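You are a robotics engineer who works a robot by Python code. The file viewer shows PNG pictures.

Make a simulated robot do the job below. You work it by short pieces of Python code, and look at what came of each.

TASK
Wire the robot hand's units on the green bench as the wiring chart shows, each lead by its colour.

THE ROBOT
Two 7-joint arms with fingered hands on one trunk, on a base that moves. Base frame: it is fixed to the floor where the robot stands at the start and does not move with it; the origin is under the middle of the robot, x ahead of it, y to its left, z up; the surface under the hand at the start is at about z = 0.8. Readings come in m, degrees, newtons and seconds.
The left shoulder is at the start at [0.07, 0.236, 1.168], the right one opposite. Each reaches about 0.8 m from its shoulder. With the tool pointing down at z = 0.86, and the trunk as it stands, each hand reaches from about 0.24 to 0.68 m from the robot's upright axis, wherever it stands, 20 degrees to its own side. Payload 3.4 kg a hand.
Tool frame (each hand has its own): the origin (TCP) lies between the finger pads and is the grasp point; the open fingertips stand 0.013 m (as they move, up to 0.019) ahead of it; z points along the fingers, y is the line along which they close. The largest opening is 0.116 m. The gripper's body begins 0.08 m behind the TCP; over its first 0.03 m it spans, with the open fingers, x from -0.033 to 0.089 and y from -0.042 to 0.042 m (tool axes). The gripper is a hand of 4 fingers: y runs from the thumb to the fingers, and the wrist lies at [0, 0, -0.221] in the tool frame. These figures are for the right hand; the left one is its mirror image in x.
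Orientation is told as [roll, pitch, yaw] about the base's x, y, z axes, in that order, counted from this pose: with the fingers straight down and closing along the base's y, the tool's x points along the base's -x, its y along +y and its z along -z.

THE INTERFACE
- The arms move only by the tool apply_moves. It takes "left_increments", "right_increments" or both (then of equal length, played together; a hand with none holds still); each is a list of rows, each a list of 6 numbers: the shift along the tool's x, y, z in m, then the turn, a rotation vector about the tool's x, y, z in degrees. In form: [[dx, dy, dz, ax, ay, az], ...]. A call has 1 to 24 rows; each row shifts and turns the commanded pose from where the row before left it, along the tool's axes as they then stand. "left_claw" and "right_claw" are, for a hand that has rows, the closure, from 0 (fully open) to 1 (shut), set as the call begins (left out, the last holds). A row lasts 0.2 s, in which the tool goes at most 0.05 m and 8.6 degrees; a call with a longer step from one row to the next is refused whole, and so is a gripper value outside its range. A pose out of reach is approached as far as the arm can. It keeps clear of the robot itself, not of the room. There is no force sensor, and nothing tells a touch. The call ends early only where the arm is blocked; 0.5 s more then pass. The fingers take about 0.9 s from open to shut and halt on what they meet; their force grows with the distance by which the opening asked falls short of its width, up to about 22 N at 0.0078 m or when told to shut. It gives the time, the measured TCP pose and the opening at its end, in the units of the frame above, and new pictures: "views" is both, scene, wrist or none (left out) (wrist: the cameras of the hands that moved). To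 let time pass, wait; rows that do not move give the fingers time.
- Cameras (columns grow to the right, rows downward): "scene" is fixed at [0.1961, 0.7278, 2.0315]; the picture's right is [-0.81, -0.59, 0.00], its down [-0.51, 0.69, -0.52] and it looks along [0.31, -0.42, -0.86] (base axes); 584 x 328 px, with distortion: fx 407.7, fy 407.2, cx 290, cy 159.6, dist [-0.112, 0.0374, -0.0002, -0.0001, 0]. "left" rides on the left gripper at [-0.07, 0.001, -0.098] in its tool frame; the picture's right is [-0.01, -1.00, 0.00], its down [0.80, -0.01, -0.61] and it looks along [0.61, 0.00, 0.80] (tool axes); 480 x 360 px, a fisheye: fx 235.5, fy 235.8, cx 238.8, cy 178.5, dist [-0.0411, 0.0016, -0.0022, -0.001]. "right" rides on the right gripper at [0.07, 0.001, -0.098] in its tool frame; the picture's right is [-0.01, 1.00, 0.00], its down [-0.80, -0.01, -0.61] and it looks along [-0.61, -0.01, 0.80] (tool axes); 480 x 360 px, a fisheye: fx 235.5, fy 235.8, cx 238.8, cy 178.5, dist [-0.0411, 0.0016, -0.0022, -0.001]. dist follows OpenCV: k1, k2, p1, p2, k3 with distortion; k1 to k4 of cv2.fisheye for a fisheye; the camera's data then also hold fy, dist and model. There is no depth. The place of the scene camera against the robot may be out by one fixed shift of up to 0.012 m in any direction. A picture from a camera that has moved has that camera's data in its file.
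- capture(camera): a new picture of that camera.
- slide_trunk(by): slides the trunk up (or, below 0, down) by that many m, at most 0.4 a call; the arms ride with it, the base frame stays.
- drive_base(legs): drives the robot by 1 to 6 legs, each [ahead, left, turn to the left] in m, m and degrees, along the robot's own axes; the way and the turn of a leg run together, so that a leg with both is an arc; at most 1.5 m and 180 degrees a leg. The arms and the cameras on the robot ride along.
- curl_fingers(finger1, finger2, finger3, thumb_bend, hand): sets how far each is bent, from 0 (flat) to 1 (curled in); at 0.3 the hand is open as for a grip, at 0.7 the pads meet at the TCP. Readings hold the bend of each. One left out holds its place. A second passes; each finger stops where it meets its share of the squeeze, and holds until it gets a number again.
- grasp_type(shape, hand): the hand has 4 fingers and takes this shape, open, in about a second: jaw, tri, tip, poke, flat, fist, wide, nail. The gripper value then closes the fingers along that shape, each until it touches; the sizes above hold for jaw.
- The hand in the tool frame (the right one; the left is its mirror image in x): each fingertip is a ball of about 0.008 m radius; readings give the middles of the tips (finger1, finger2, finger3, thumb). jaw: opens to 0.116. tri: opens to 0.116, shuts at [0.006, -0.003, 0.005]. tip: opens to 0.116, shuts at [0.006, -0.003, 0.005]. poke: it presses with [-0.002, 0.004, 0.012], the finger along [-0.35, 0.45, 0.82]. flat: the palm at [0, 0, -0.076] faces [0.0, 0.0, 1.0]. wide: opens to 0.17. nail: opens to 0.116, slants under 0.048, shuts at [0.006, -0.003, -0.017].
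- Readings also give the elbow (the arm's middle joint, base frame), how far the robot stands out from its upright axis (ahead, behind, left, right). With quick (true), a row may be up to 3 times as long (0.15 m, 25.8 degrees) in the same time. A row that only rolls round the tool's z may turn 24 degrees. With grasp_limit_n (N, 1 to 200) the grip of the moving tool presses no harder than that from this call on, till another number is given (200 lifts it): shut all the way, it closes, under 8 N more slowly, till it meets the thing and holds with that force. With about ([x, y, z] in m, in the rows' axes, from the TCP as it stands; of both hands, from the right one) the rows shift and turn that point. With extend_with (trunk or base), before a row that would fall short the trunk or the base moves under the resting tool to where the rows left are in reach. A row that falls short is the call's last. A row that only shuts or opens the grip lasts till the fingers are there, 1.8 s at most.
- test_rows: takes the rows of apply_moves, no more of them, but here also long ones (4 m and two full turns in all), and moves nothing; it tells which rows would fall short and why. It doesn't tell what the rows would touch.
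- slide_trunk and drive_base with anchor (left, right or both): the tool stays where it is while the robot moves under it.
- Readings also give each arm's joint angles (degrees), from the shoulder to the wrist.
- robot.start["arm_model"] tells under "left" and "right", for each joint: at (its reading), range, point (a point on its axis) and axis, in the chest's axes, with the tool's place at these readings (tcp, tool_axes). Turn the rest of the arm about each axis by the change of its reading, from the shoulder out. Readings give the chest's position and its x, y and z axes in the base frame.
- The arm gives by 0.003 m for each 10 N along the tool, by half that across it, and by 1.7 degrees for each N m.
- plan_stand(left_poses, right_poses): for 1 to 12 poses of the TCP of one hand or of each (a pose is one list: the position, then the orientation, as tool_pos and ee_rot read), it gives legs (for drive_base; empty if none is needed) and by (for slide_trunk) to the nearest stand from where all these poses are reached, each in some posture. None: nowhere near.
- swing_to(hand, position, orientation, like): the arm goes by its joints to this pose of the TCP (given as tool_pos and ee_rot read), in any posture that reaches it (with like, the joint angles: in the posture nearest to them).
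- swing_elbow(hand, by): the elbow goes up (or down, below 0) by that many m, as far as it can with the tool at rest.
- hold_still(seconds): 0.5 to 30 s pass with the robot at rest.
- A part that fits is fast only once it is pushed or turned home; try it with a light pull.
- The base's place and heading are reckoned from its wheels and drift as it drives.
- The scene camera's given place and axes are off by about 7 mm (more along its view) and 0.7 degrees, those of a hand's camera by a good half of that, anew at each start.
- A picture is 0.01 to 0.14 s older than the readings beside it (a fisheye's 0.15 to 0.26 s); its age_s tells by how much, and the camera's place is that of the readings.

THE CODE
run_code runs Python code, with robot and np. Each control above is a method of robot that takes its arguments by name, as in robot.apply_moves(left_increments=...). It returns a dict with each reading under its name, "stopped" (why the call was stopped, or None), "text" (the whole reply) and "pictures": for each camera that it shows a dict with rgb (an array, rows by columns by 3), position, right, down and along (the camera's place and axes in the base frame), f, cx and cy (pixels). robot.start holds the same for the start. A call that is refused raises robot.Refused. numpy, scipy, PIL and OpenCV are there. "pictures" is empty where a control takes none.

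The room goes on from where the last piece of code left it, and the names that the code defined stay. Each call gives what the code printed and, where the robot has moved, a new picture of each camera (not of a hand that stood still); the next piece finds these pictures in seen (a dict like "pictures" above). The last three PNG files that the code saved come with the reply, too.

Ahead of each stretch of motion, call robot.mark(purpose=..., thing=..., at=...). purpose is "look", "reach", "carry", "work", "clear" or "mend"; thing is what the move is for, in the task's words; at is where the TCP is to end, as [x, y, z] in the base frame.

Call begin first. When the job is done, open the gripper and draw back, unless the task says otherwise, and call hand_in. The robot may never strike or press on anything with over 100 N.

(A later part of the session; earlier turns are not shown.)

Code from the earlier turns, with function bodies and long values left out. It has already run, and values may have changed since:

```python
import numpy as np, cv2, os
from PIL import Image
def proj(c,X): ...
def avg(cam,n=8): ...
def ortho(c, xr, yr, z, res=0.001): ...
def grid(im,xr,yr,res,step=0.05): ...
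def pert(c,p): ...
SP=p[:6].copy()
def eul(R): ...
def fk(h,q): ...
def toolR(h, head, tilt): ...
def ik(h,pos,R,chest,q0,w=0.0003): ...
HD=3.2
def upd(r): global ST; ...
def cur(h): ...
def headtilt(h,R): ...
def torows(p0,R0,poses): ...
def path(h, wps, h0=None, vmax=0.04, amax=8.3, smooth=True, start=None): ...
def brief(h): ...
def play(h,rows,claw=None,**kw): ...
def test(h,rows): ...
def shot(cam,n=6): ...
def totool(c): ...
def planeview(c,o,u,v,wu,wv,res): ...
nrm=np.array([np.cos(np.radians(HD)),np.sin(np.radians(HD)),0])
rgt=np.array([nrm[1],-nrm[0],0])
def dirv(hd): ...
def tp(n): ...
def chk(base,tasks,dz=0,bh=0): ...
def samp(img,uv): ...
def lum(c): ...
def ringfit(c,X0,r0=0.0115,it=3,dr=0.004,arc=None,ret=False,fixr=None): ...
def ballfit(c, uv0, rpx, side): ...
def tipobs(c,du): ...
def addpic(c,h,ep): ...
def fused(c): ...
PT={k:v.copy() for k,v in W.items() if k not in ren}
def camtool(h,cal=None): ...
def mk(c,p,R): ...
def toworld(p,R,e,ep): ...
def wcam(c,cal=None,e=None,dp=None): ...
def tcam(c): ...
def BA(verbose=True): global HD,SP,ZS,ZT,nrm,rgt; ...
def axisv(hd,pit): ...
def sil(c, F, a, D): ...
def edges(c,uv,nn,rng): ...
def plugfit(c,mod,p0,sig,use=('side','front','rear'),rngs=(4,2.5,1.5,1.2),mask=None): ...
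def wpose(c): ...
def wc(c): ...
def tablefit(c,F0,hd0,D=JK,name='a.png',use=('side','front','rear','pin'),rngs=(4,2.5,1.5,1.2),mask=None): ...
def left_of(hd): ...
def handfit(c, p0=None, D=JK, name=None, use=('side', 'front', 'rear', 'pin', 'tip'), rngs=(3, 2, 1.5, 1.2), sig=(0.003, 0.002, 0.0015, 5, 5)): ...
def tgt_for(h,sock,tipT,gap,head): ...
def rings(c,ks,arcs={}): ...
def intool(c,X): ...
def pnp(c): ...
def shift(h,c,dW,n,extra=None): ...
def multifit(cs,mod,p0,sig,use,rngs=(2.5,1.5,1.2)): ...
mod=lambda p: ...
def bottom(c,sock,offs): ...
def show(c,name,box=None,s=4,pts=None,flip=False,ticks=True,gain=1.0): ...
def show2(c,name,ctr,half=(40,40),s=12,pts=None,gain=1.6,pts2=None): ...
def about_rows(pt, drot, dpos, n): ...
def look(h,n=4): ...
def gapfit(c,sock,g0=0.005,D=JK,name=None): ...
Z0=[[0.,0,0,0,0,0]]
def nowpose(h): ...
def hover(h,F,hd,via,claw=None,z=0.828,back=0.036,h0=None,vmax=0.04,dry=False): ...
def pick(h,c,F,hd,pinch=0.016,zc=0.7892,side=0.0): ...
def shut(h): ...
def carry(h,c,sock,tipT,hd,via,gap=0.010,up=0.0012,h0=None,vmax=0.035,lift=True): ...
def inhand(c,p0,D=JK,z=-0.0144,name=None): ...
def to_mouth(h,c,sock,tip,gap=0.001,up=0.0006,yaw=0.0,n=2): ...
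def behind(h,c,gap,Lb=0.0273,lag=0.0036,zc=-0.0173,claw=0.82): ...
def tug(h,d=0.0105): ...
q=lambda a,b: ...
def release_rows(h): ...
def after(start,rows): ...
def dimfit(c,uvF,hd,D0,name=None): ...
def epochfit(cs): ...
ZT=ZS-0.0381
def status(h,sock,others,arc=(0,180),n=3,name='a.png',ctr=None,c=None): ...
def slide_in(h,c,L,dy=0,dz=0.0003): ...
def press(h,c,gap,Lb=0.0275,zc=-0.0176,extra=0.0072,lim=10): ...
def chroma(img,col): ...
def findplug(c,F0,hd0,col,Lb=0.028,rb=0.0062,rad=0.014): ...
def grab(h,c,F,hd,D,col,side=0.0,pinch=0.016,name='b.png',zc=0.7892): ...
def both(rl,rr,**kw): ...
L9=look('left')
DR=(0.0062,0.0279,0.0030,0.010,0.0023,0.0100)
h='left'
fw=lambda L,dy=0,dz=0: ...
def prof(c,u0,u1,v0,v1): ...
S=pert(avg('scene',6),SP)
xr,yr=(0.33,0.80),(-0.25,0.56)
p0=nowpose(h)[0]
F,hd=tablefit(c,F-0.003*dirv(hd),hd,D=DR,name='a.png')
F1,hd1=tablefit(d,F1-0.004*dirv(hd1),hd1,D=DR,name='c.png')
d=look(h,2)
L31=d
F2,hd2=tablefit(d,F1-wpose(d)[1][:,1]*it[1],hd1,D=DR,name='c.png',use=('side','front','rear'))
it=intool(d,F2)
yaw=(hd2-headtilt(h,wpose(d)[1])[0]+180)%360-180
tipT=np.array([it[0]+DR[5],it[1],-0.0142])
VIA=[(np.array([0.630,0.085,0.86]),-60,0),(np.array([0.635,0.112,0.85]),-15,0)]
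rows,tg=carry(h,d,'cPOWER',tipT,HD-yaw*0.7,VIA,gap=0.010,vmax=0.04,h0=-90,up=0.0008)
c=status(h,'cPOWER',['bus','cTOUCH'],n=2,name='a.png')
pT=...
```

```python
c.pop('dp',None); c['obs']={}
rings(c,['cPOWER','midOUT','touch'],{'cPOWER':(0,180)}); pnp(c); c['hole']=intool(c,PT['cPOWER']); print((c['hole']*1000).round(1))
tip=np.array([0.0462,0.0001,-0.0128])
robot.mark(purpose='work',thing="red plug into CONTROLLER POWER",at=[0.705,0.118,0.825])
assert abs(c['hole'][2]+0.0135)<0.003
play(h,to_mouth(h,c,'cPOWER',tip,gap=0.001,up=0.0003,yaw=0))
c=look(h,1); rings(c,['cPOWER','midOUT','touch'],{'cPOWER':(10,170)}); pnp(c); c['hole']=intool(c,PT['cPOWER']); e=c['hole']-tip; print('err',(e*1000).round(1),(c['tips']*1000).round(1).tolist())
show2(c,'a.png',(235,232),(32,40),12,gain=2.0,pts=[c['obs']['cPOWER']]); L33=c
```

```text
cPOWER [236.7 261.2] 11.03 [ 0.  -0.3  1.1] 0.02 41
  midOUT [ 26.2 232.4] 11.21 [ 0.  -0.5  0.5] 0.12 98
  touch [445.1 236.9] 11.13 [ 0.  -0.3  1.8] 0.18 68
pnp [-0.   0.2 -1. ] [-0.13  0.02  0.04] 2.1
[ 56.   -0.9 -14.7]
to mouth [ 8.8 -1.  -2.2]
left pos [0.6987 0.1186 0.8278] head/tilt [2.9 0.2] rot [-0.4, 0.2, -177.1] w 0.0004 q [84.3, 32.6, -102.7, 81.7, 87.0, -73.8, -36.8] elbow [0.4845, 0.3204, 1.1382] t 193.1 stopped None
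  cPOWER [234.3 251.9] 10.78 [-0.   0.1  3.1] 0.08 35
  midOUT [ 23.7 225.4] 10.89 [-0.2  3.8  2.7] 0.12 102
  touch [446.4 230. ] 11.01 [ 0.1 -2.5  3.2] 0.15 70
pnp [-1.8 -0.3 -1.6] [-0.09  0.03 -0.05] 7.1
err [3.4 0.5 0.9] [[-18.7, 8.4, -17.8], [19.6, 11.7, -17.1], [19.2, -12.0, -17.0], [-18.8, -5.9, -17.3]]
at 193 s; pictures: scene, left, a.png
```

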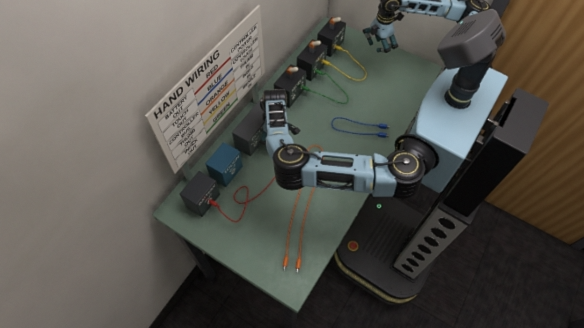

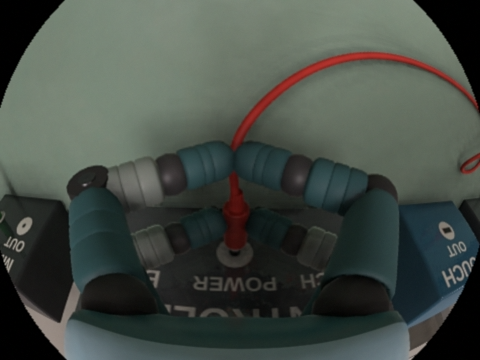

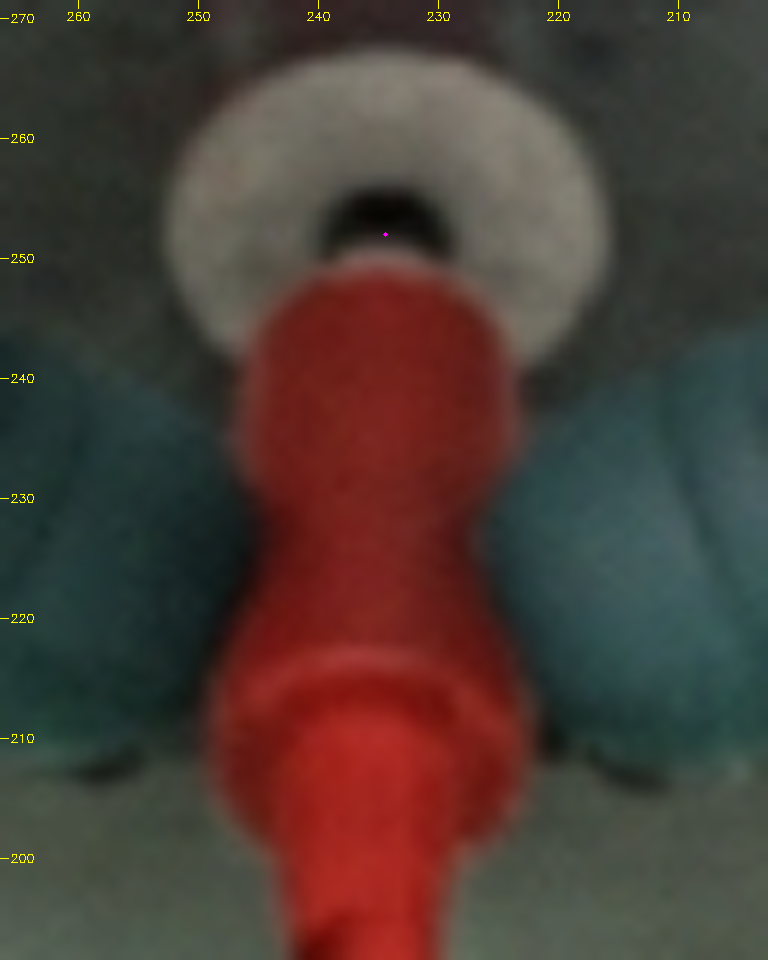

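```python
play(h,Z0)
c=look(h,1); rings(c,['cPOWER','midOUT','touch'],{'cPOWER':(10,170)}); pnp(c); c['hole']=intool(c,PT['cPOWER']); e=c['hole']-tip; print('err',(e*1000).round(1),(c['tips']*1000).round(1).tolist())
show2(c,'a.png',(235,232),(32,40),12,gain=2.0,pts=[c['obs']['cPOWER']]); L34=c
```

```text
left pos [0.6987 0.1185 0.8279] head/tilt [2.8 0.3] rot [-0.4, 0.3, -177.2] w 0.0004 q [84.3, 32.6, -102.7, 81.7, 86.9, -73.8, -36.7] elbow [0.4845, 0.3204, 1.1382] t 193.3 stopped None
  cPOWER [234.9 249.1] 11.08 [-0.   0.3  1.1] 0.01 29
  midOUT [ 22.6 223.2] 11.2 [ 0.  -0.7  0.6] 0.15 93
  touch [447.7 228. ] 11.31 [-0.1  1.3  1.7] 0.13 64
pnp [ 0.5 -0.4 -1.4] [-0.11  0.03  0.02] 3.1
err [1.1 0.2 1.3] [[-18.7, 8.4, -17.8], [19.6, 11.7, -17.1], [19.2, -12.0, -17.0], [-18.8, -5.9, -17.3]]
at 193 s; pictures: scene, a.png
```

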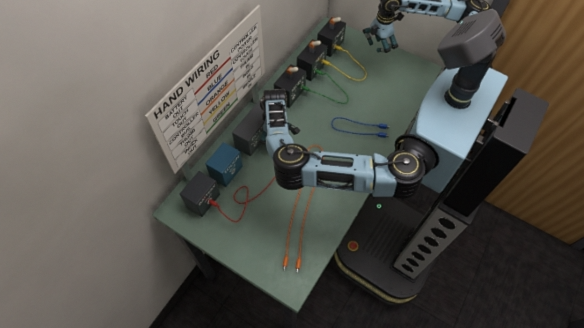

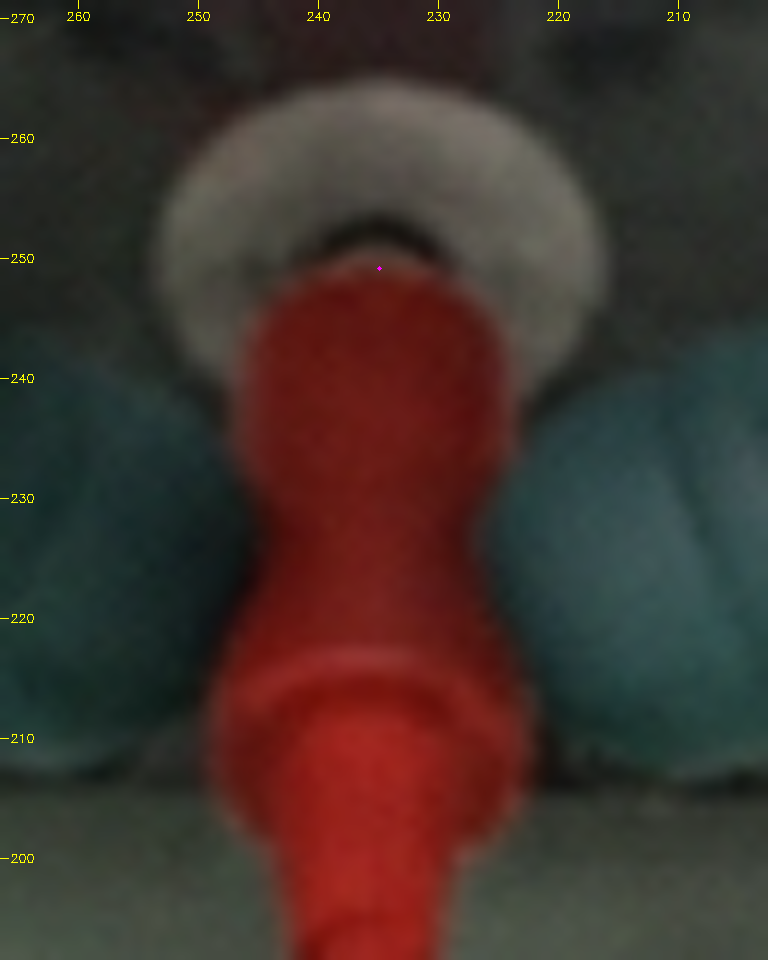

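```python
nT=wpose(c)[1].T@nrm
play(h,[fw(0.003,0.0002,0.0005),fw(0.003,0,0.0002)]+Z0*2,claw=1.0,grasp_limit_n=5)
c=look(h,2); rings(c,['cPOWER','midOUT','touch'],{'cPOWER':(20,160)}); pnp(c); c['hole']=intool(c,PT['cPOWER']); print('hole',(c['hole']*1000).round(1),(c['tips']*1000).round(1).tolist())
show2(c,'a.png',(235,222),(32,40),12,gain=2.4,pts=[c['obs']['cPOWER']]); L35=c
```

```text
left pos [0.7018 0.1181 0.8269] head/tilt [2.8 0.3] rot [-0.4, 0.3, -177.2] w 0.0005 q [84.1, 31.7, -102.5, 79.9, 87.1, -73.8, -37.6] elbow [0.4884, 0.317, 1.1366] t 194.4 stopped None
  cPOWER [236.7 245.8] 11.07 [-0.   0.2  0.4] 0.04 26
  midOUT [ 21.  220.4] 11.23 [ 0.1 -1.3 -0.3] 0.16 95
  touch [450.5 224.9] 11.21 [-0.1  1.4  0.7] 0.18 65
pnp [ 0.6 -0.2 -0.7] [-0.09  0.02  0.03] 1.7
hole [ 43.4  -0.8 -11.8] [[-18.7, 8.4, -17.8], [19.2, 12.4, -18.5], [19.7, -12.1, -17.8], [-18.8, -5.9, -17.3]]
at 194 s; pictures: scene, left, a.png
```

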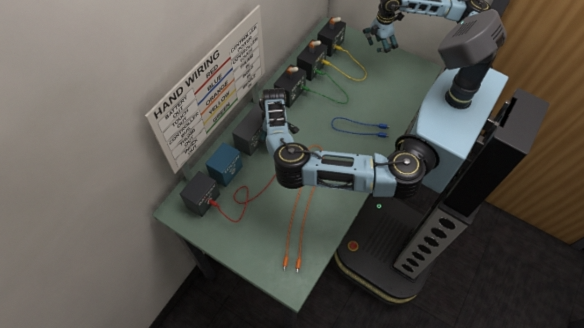

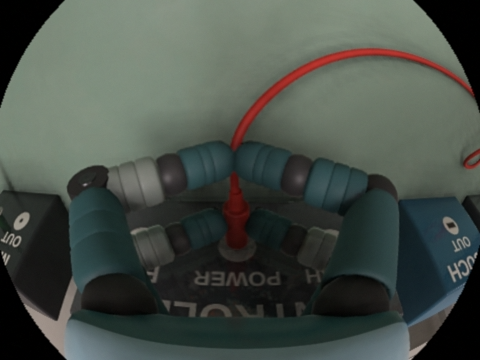

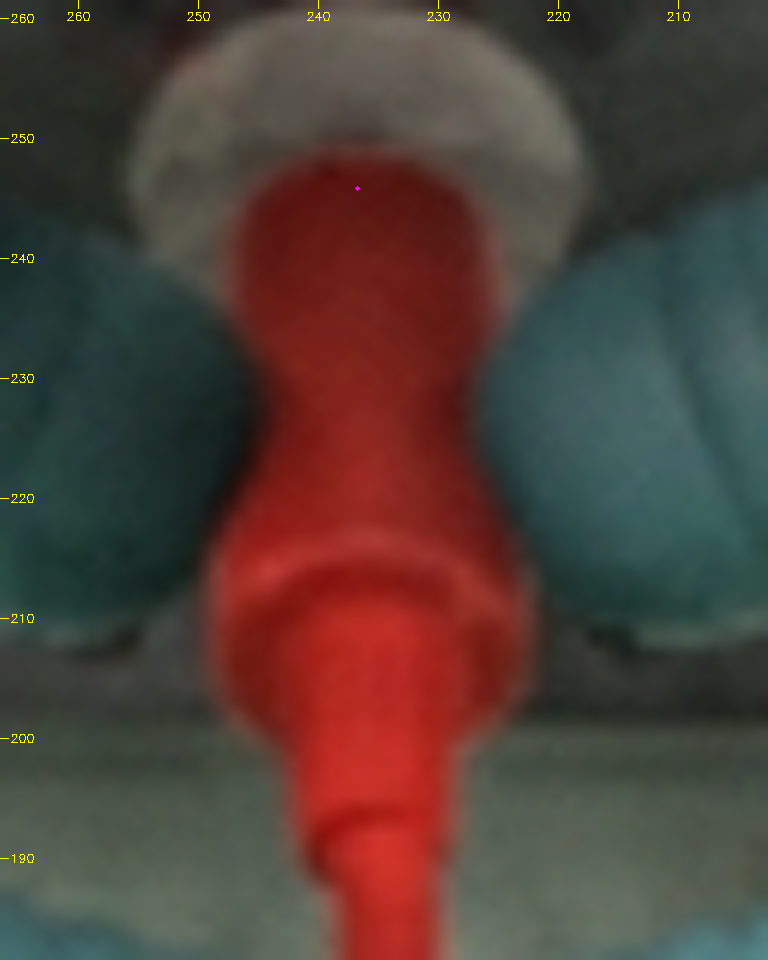

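```python
play(h,[fw(0.0022,-0.0003,0.0003)]+Z0,claw=1.0,grasp_limit_n=6)
c=look(h,1); rings(c,['cPOWER','midOUT','touch'],{'cPOWER':(20,160)}); pnp(c); c['hole']=intool(c,PT['cPOWER']); print('hole',(c['hole']*1000).round(1),(c['tips']*1000).round(1).tolist())
show2(c,'a.png',(235,222),(32,40),12,gain=2.4,pts=[c['obs']['cPOWER']]); L36=c
```

```text
left pos [0.7048 0.1189 0.8263] head/tilt [2.8 0.3] rot [-0.4, 0.3, -177.2] w 0.0004 q [84.0, 31.4, -102.4, 79.1, 87.3, -74.0, -38.2] elbow [0.487, 0.3191, 1.134] t 195.0 stopped None
  cPOWER [236.3 244.8] 10.88 [-0.   0.7  0.8] 0.04 25
  midOUT [ 20.5 219.7] 11.07 [-0.   0.6  0.1] 0.16 96
  touch [450.7 224.1] 11.19 [ 0.  -0.2  1.3] 0.14 67
pnp [-0.2 -0.7 -0.5] [-0.1   0.    0.06] 1.7
hole [ 42.5  -0.5 -11.8] [[-18.7, 8.4, -17.8], [19.2, 11.1, -17.7], [19.7, -12.1, -17.8], [-18.8, -5.9, -17.3]]
at 195 s; pictures: scene, a.png
```

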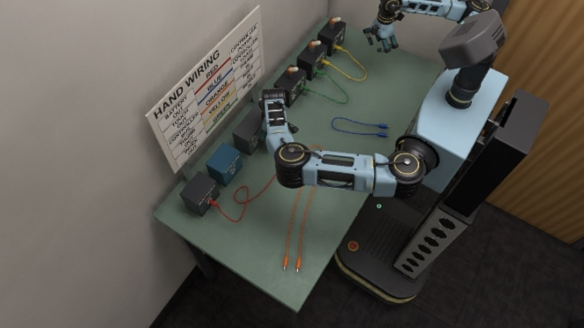

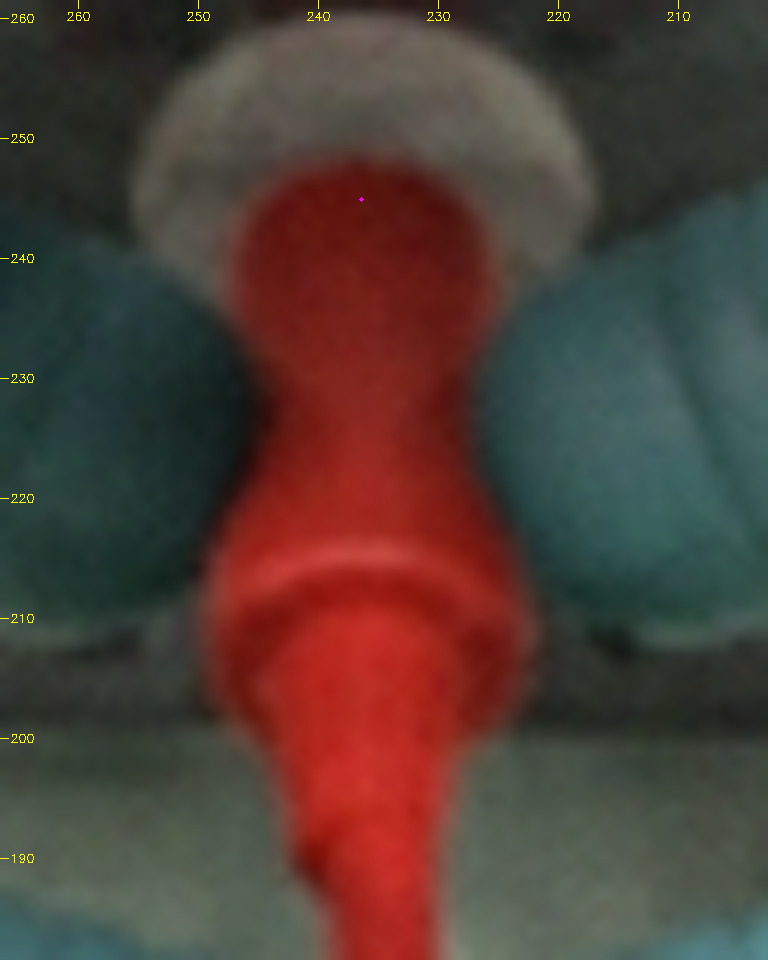

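```python
c['hole']=np.array([0.0415,-0.0005,-0.0119])
behind(h,c,0.0062,Lb=0.0279,lag=0.0035,zc=-0.0174,claw=0.83)
play(h,Z0)
c=look(h,2); rings(c,['cPOWER','midOUT','touch'],{'cPOWER':(0,180)}); pnp(c); c['hole']=intool(c,PT['cPOWER']); print('hole',(c['hole']*1000).round(1),(c['tips']*1000).round(1).tolist())
g=gapfit(c,'cPOWER',0.006,DR,None)
show2(c,'a.png',(238,235),(45,50),9,gain=2.0,pts=[c['obs']['cPOWER']]); L37=c
```

```text
left pos [0.6835 0.1177 0.8221] head/tilt [2.8 0.1] rot [-0.2, 0.1, -177.2] w 0.0197 q [83.6, 34.6, -102.8, 85.8, 85.5, -73.2, -34.4] elbow [0.4831, 0.3311, 1.1337] t 196.2 stopped None
left pos [0.6833 0.118  0.8223] head/tilt [ 2.8 -0.1] rot [0.0, -0.1, -177.2] w 0.0198 q [83.6, 34.6, -102.8, 85.6, 85.6, -73.3, -34.6] elbow [0.4831, 0.3311, 1.1337] t 196.5 stopped None
  cPOWER [234.5 269.3] 11.12 [-0.   0.3  0.5] 0.07 36
  midOUT [ 27.9 237.8] 11.2 [ 0.1 -1.3  0. ] 0.13 96
  touch [442.9 243.6] 11.3 [-0.1  2.   0.7] 0.18 66
pnp [ 0.9 -0.3 -0.9] [-0.07  0.03  0.01] 2.6
hole [ 61.7   0.5 -17.3] [[-18.9, 18.6, -17.4], [18.1, 18.4, -17.2], [19.4, -17.7, -18.7], [-19.5, -17.8, -17.0]]
gap mm 4.6 yaw [0.3]
at 197 s; pictures: scene, left, a.png
```

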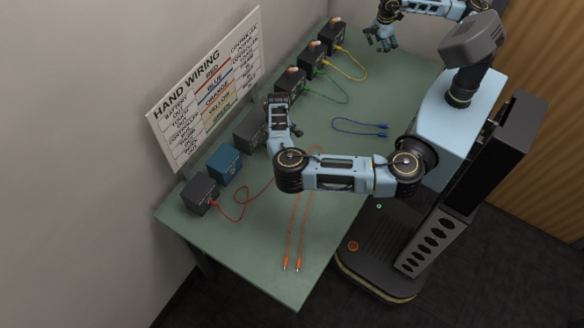

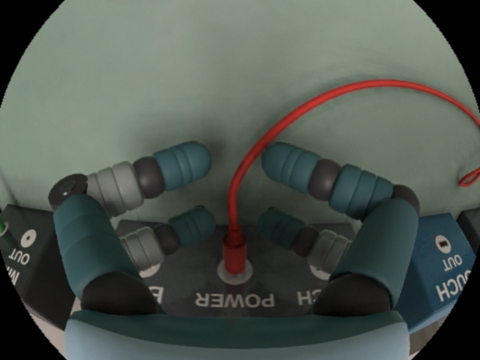

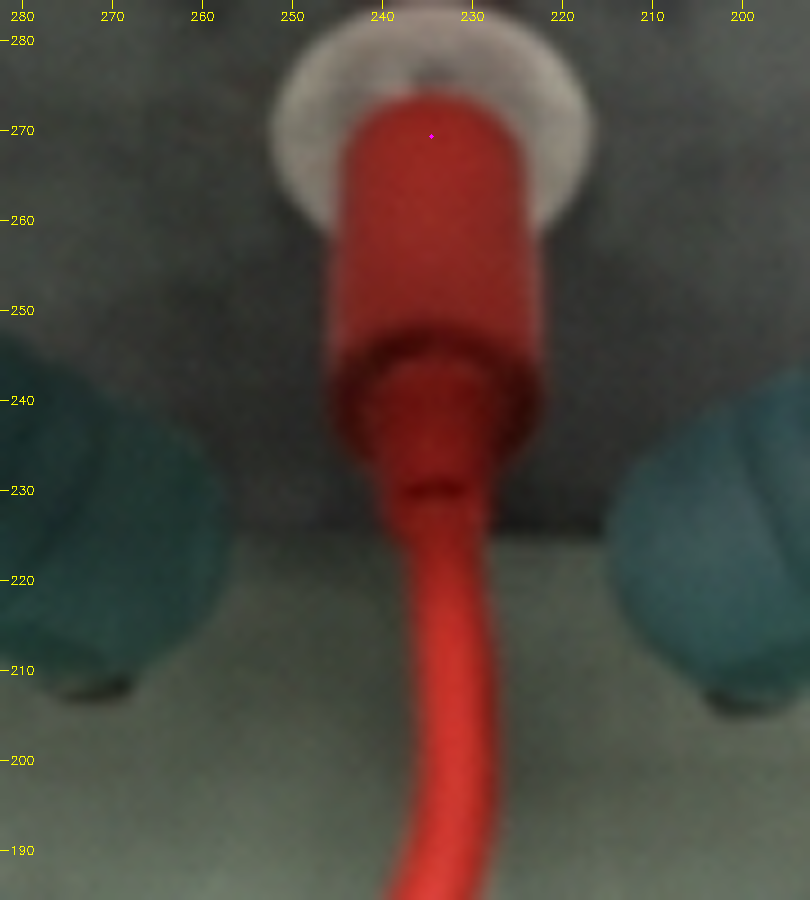

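```python
press(h,c,0.0052,Lb=0.0279,zc=-0.0174,extra=0.0075,lim=10)
c=look(h,2); rings(c,['cPOWER','midOUT','touch'],{'cPOWER':(0,180)}); pnp(c); c['hole']=intool(c,PT['cPOWER']); print('hole',(c['hole']*1000).round(1),(c['tips']*1000).round(1).tolist())
g=gapfit(c,'cPOWER',0.001,DR,'a.png'); L38=c
if g<0.0008:
    tug(h,0.0095)
    c=look(h,2); rings(c,['cPOWER','midOUT','touch'],{'cPOWER':(0,180)}); pnp(c); c['hole']=intool(c,PT['cPOWER']); print('hole',(c['hole']*1000).round(1),(c['tips']*1000).round(1).tolist())
    g=gapfit(c,'cPOWER',0.001,DR,'b.png'); L39=c
```

```text
centre by [1.4 0.4 0.1]
left pos [0.6871 0.119  0.8219] head/tilt [ 2.8 -0.1] rot [-0.1, -0.1, -177.2] w 0.0 q [83.4, 34.0, -102.6, 84.6, 85.8, -73.3, -35.1] elbow [0.483, 0.3287, 1.1312] t 197.9 stopped None
left pos [0.6941 0.1182 0.8206] head/tilt [ 2.7 -0.1] rot [-0.1, -0.1, -177.3] w 0.0 q [83.0, 32.7, -102.3, 81.7, 86.2, -73.5, -36.9] elbow [0.4878, 0.3222, 1.1284] t 199.0 stopped None
  cPOWER [234.5 264.6] 10.91 [ 0.  -0.4  1.1] 0.01 30
  midOUT [ 24.  233.8] 11.0 [-0.1  2.2  0.9] 0.14 100
  touch [447.1 238.9] 11.05 [ 0.2 -3.2  1.3] 0.15 70
pnp [-1.6  0.2 -0.1] [-0.04 -0.01  0.03] 2.9
hole [ 54.5   0.4 -18.2] [[-18.5, 7.3, -17.6], [19.1, 8.0, -16.4], [18.9, -8.9, -16.8], [-18.4, -6.2, -17.5]]
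gap mm 1.9 yaw [-0.2]
at 199 s; pictures: scene, left, a.png
```

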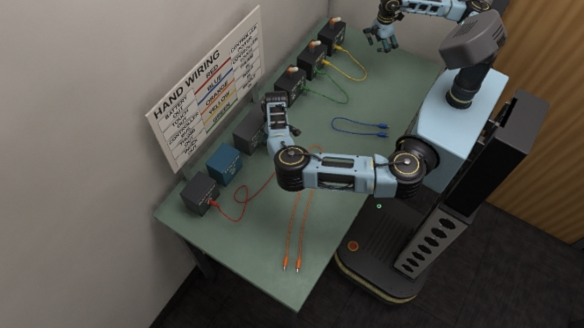

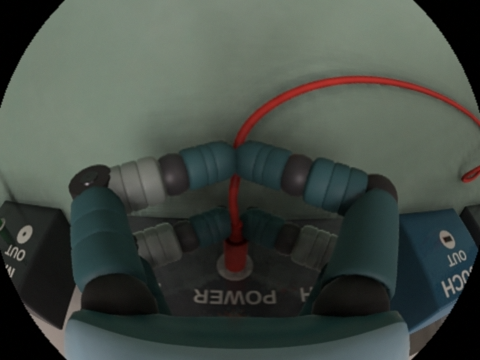

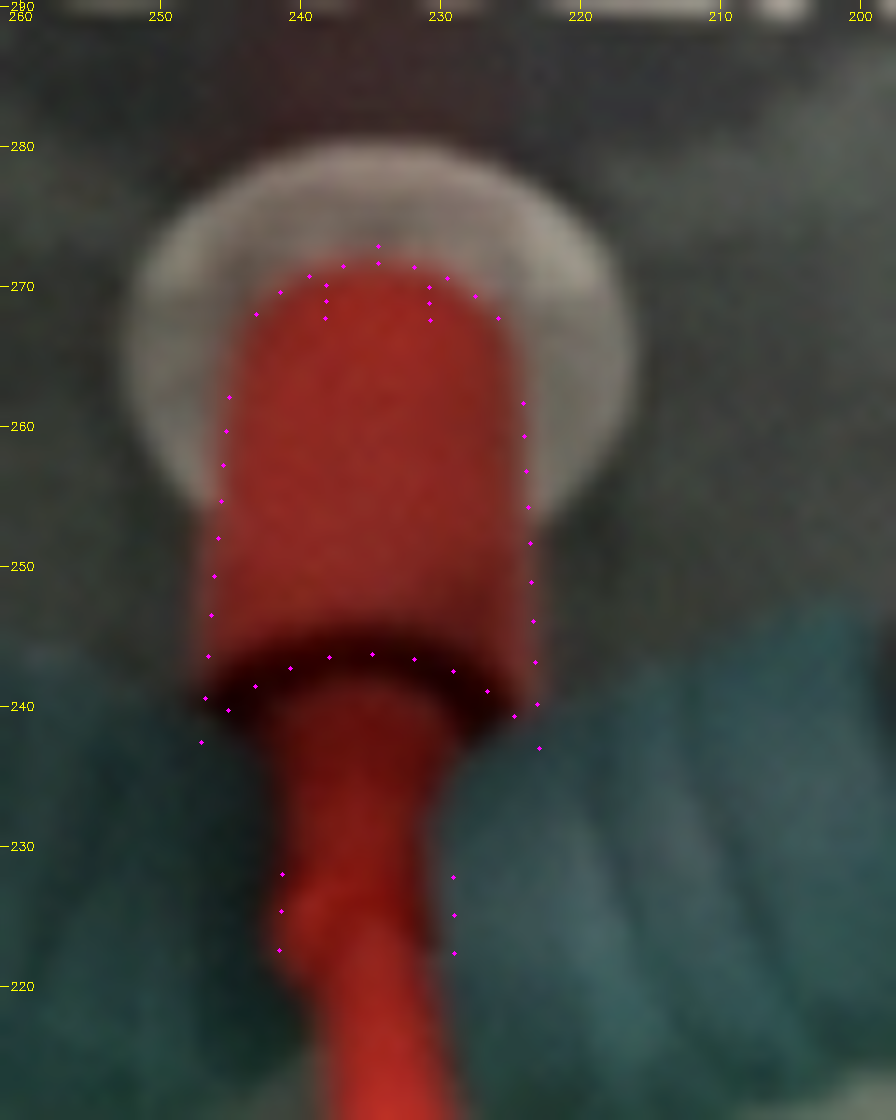

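```python
nT=wpose(c)[1].T@nrm
play(h,[fw(0.002,0,0.0003)]+Z0*2)
c=look(h,3); rings(c,['cPOWER','midOUT','touch'],{'cPOWER':(0,180)}); pnp(c); c['hole']=intool(c,PT['cPOWER']); print('hole',(c['hole']*1000).round(1),(c['tips']*1000).round(1).tolist())
g=gapfit(c,'cPOWER',0.001,DR,'a.png'); L38=c
if g<0.0008:
    tug(h,0.0105); play(h,Z0)
    c=look(h,2); rings(c,['cPOWER','midOUT','touch'],{'cPOWER':(0,180)}); pnp(c); c['hole']=intool(c,PT['cPOWER']); print('hole',(c['hole']*1000).round(1),(c['tips']*1000).round(1).tolist())
    g=gapfit(c,'cPOWER',0.001,DR,'b.png'); L39=c
```

```text
left pos [0.6935 0.1185 0.8201] head/tilt [2.9 0.1] rot [-0.2, 0.1, -177.1] w 0.0 q [82.8, 32.5, -102.2, 81.2, 86.1, -73.3, -37.1] elbow [0.4874, 0.3243, 1.1295] t 199.7 stopped None
  cPOWER [234.9 263.1] 11.17 [-0.   0.1 -0.3] 0.01 29
  midOUT [ 22.1 232.3] 11.26 [ 0.1 -1.3 -0.4] 0.11 98
  touch [449.1 237.2] 11.28 [-0.1  2.  -0.1] 0.13 68
pnp [ 0.9 -0.  -0.3] [-0.04  0.01 -0.03] 1.2
hole [ 51.9   0.2 -18.8] [[-18.5, 7.3, -17.6], [19.1, 8.0, -16.4], [19.7, -7.6, -17.4], [-18.4, -6.2, -17.5]]
gap mm -0.0 yaw [0.2]
left pos [0.6911 0.1198 0.8206] head/tilt [ 2.9 -0.1] rot [-0.1, -0.1, -177.1] w 0.0 q [82.9, 33.4, -102.7, 83.1, 85.7, -72.8, -35.8] elbow [0.4858, 0.3298, 1.1334] t 200.8 stopped None
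left pos [0.6908 0.1199 0.8205] head/tilt [ 2.9 -0.1] rot [-0.1, -0.1, -177.1] w 0.0 q [82.9, 33.4, -102.7, 83.1, 85.8, -72.8, -35.9] elbow [0.4846, 0.326, 1.1342] t 201.1 stopped None
  cPOWER [234.5 265.5] 11.21 [-0.1  1.4  0.2] 0.02 29
  midOUT [ 23.1 233.5] 11.28 [ 0.  -0.9 -0.4] 0.14 95
  touch [447.7 239.7] 11.31 [-0.2  3.7  0.5] 0.21 64
pnp [ 1.3 -1.3 -0.9] [-0.11  0.03 -0.01] 5.3
hole [ 54.3   0.5 -18.9] [[-18.5, 7.3, -17.6], [19.1, 8.0, -16.4], [19.1, -9.5, -17.0], [-19.6, -6.8, -17.7]]
gap mm -0.0 yaw [-0.3]
at 201 s; pictures: scene, a.png, b.png
```

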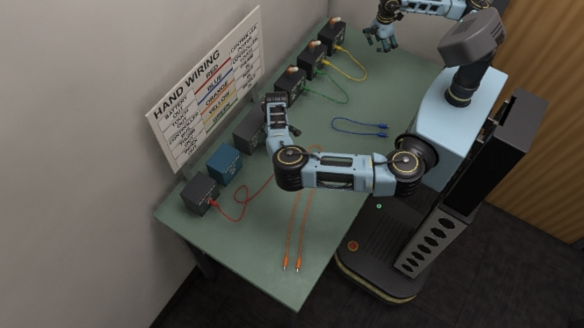

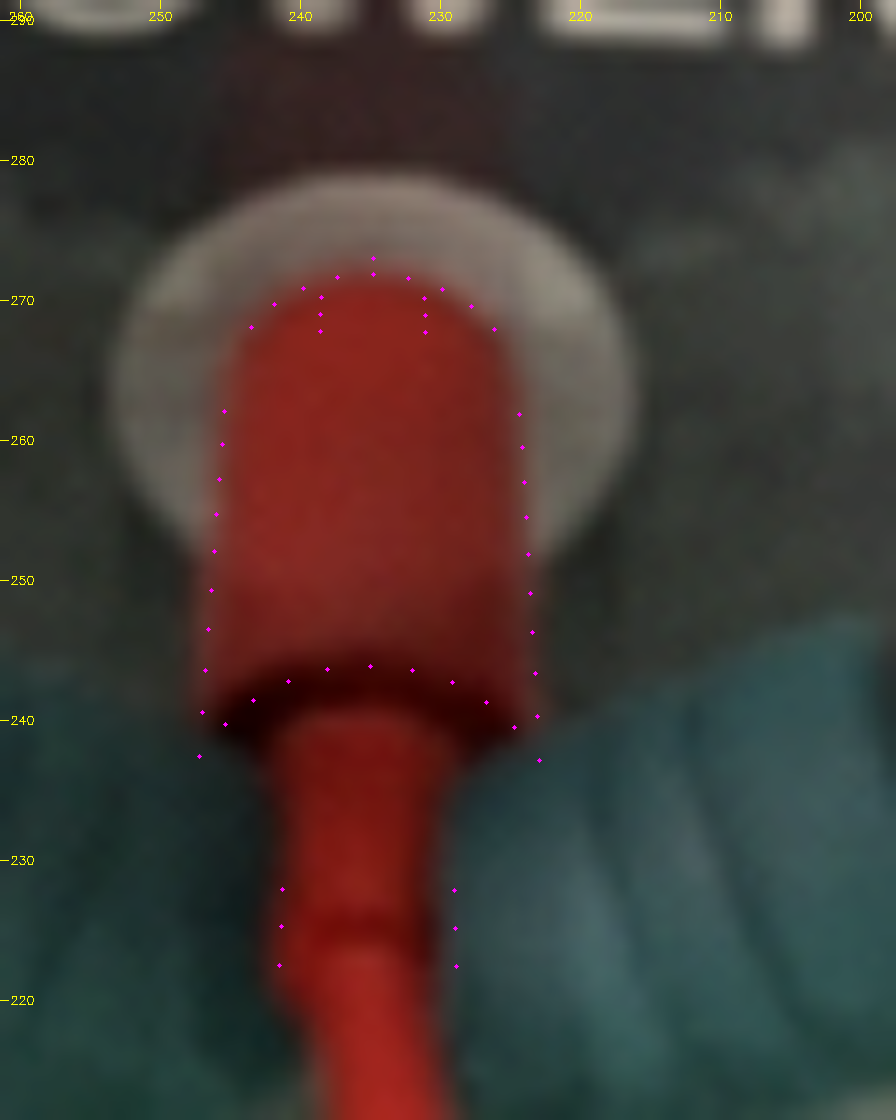

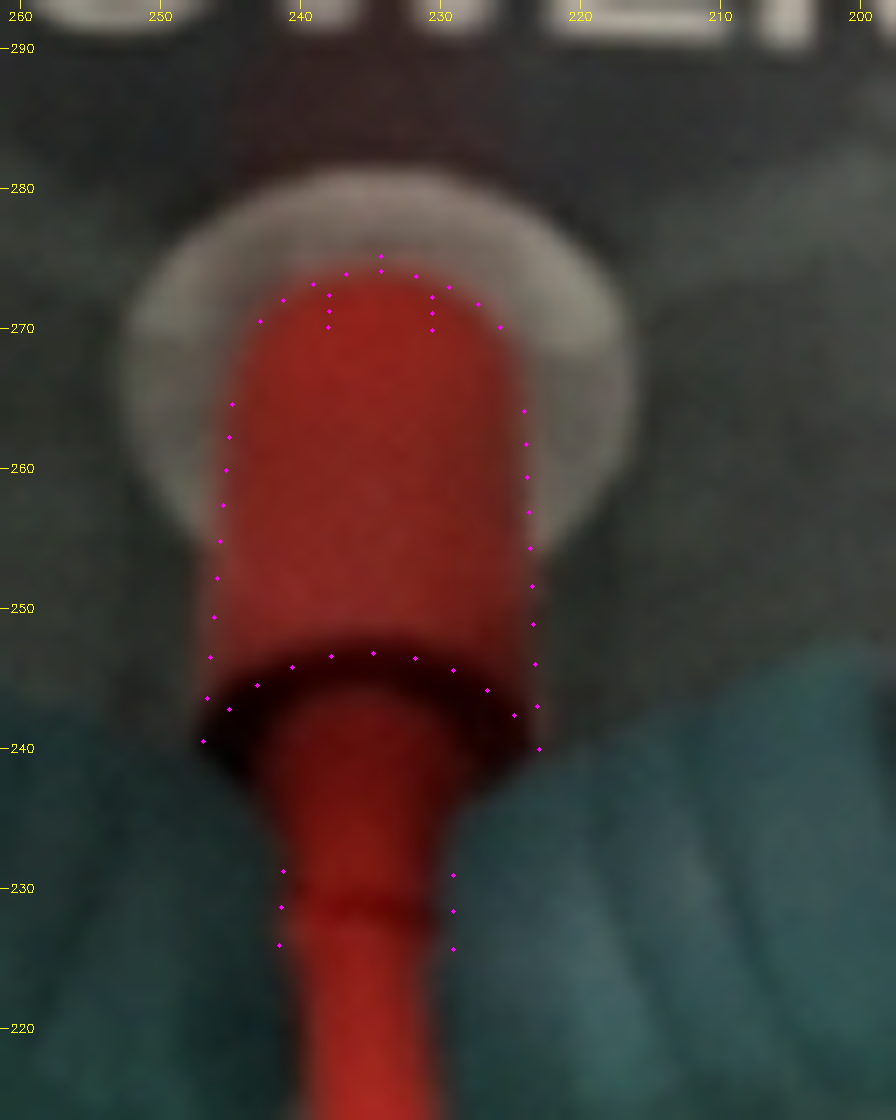

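```python
robot.mark(purpose='clear',thing="red plug in CONTROLLER POWER",at=[0.675,0.125,0.87])
play(h,Z0+[[-0.002,-0.002,-0.002,0,0,0],[-0.003,-0.004,-0.008,0,0,0],[-0.006,-0.002,-0.02,0,0,0],[-0.008,0,-0.025,0,0,0]],claw=0.58)
robot.mark(purpose='reach',thing="blue lead's first plug",at=[0.442,-0.157,0.79])
F,hd=np.array([0.410,-0.173,ZT+0.005]),-153.0
rows,tg=hover(h,F,hd,[(np.array([0.61,0.05,0.915]),-45,0),(np.array([0.49,-0.11,0.90]),-130,0)],h0=0,vmax=0.045,z=0.832)
play(h,rows+Z0,claw=0.74)
c=look(h,4); L40=c
show(c,'a.png',s=2); show2(c,'b.png',(235,190),(65,55),8)
```

```text
left pos [0.6705 0.1266 0.8729] head/tilt [ 2.9 -0. ] rot [-0.1, 0.0, -177.1] w 0.0488 q [87.7, 39.5, -100.0, 93.4, 87.4, -78.7, -32.6] elbow [0.472, 0.3528, 1.1576] t 203.4 stopped None
21 rows
every row is in reach
left fingertips at the last pose, as now bent (base frame): [[0.446, -0.127, 0.847], [0.412, -0.144, 0.847], [0.438, -0.196, 0.847], [0.472, -0.178, 0.847]]
left pos [ 0.4422 -0.1604  0.8342] head/tilt [-153.    -0.4] rot [0.1, -0.4, 27.0] w 0.0301 q [83.7, -9.4, -105.6, 97.1, 81.4, -76.6, -134.5] elbow [0.5064, 0.1264, 1.1308] t 207.9 stopped None
at 208 s; pictures: scene, left, a.png, b.png
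```

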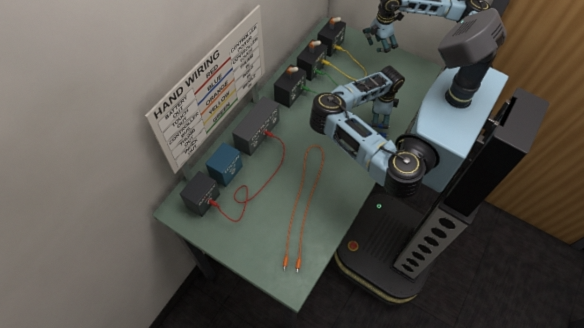

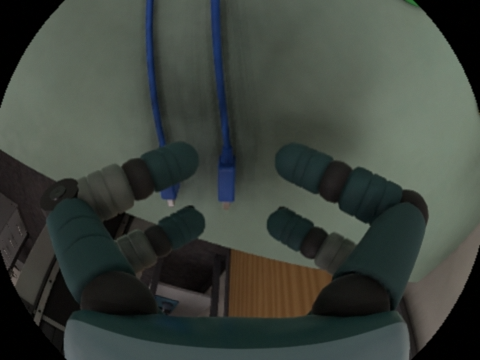

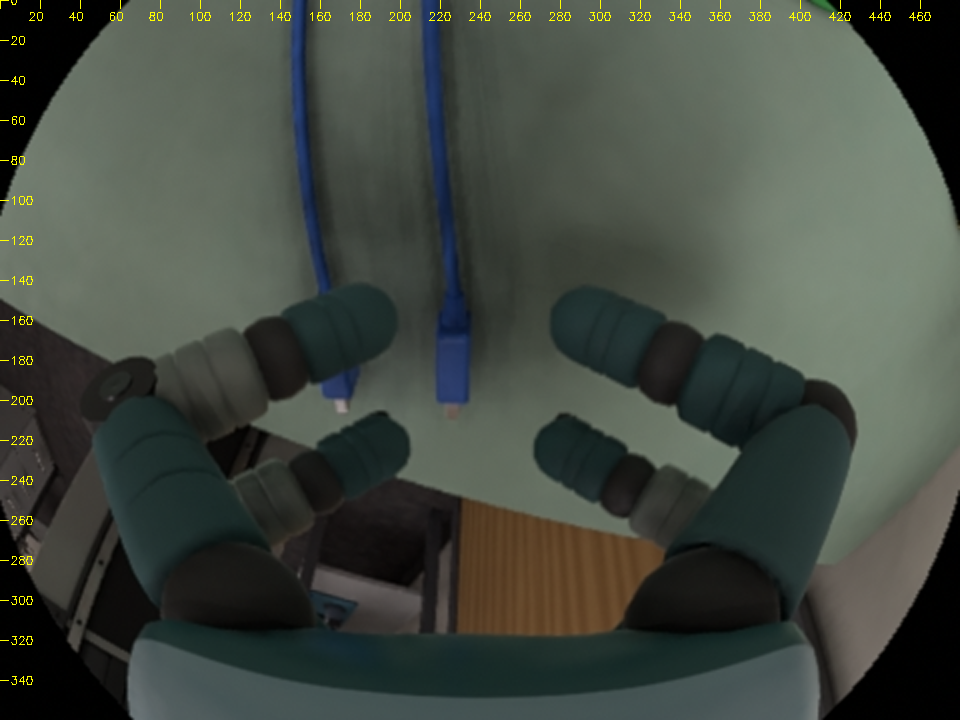

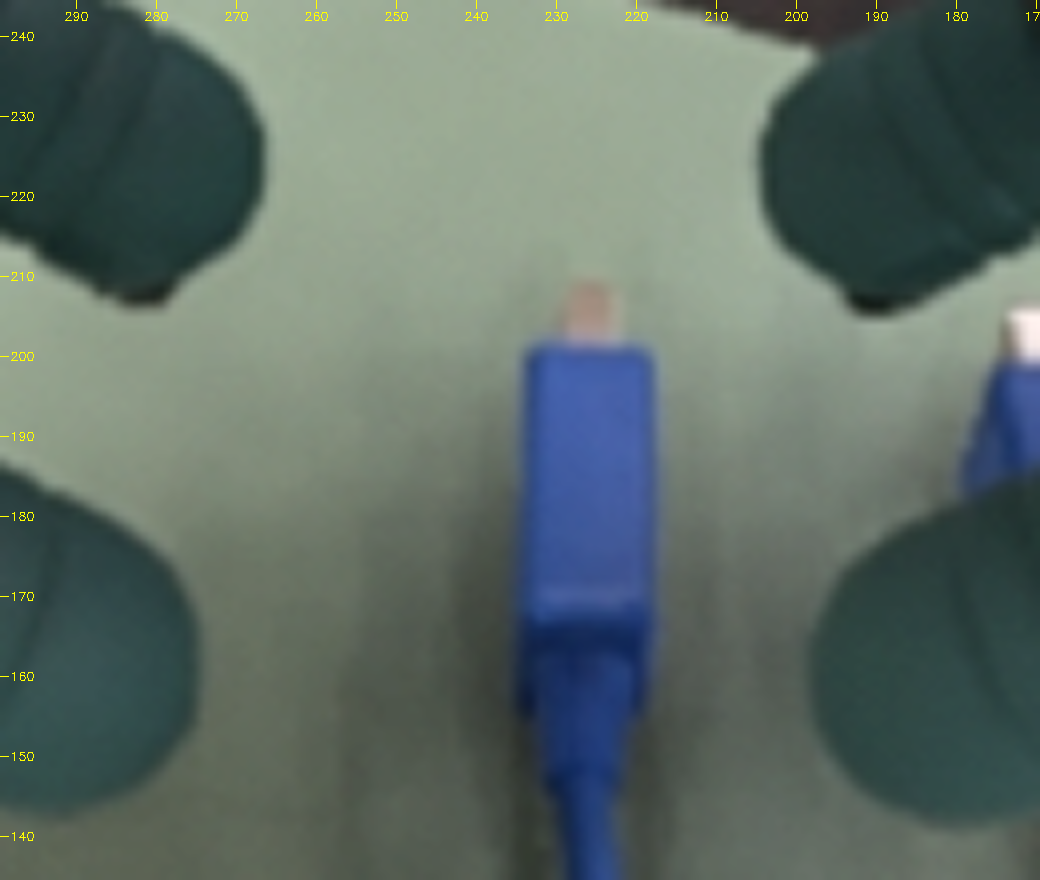

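```python
ims=[]
allpics={k:v for k,v in globals().items() if isinstance(v,dict) and 'rgb' in v and 'hand' in v and 'ep' in v}
cand=[]
for k,cc in allpics.items():
    try: w=wc(cc)
    except Exception as e: continue
    for s_ in ['touch','cTOUCH']:
        uv=proj(w,[PT[s_]])[0]; dv=w['position']-PT[s_]; dist=np.linalg.norm(dv); cs=-(dv@nrm)/dist
        if 20<uv[0]<460 and 10<uv[1]<315 and cs>0.3: cand.append((dist/np.sqrt(cs),k,s_,uv.round(0),round(dist,3),round(cs,2)))
cand.sort(key=lambda t:t[0])
seenk=set()
for t in cand:
    cc=allpics[t[1]]
    if (id(cc),t[2]) in seenk: continue
    seenk.add((id(cc),t[2]))
    im=planeview(wc(cc),PT[t[2]],rgt,np.array([0,0,-1.]),0.034,0.034,0.0002).astype(float)
    im=np.clip(im*200/np.percentile(im,95),0,255).astype(np.uint8); cv2.putText(im,t[1]+t[2],(2,12),0,.45,(255,255,0),1); ims.append(im)
    if len(ims)==35: break
while len(ims)%7: ims.append(ims[0]*0)
Image.fromarray(np.vstack([np.hstack(ims[i:i+7]) for i in range(0,len(ims),7)])).save('a.png')
show2(L40,'b.png',(200,180),(45,40),14,gain=2.0)
```

```text
at 208 s; pictures: a.png, b.png
```

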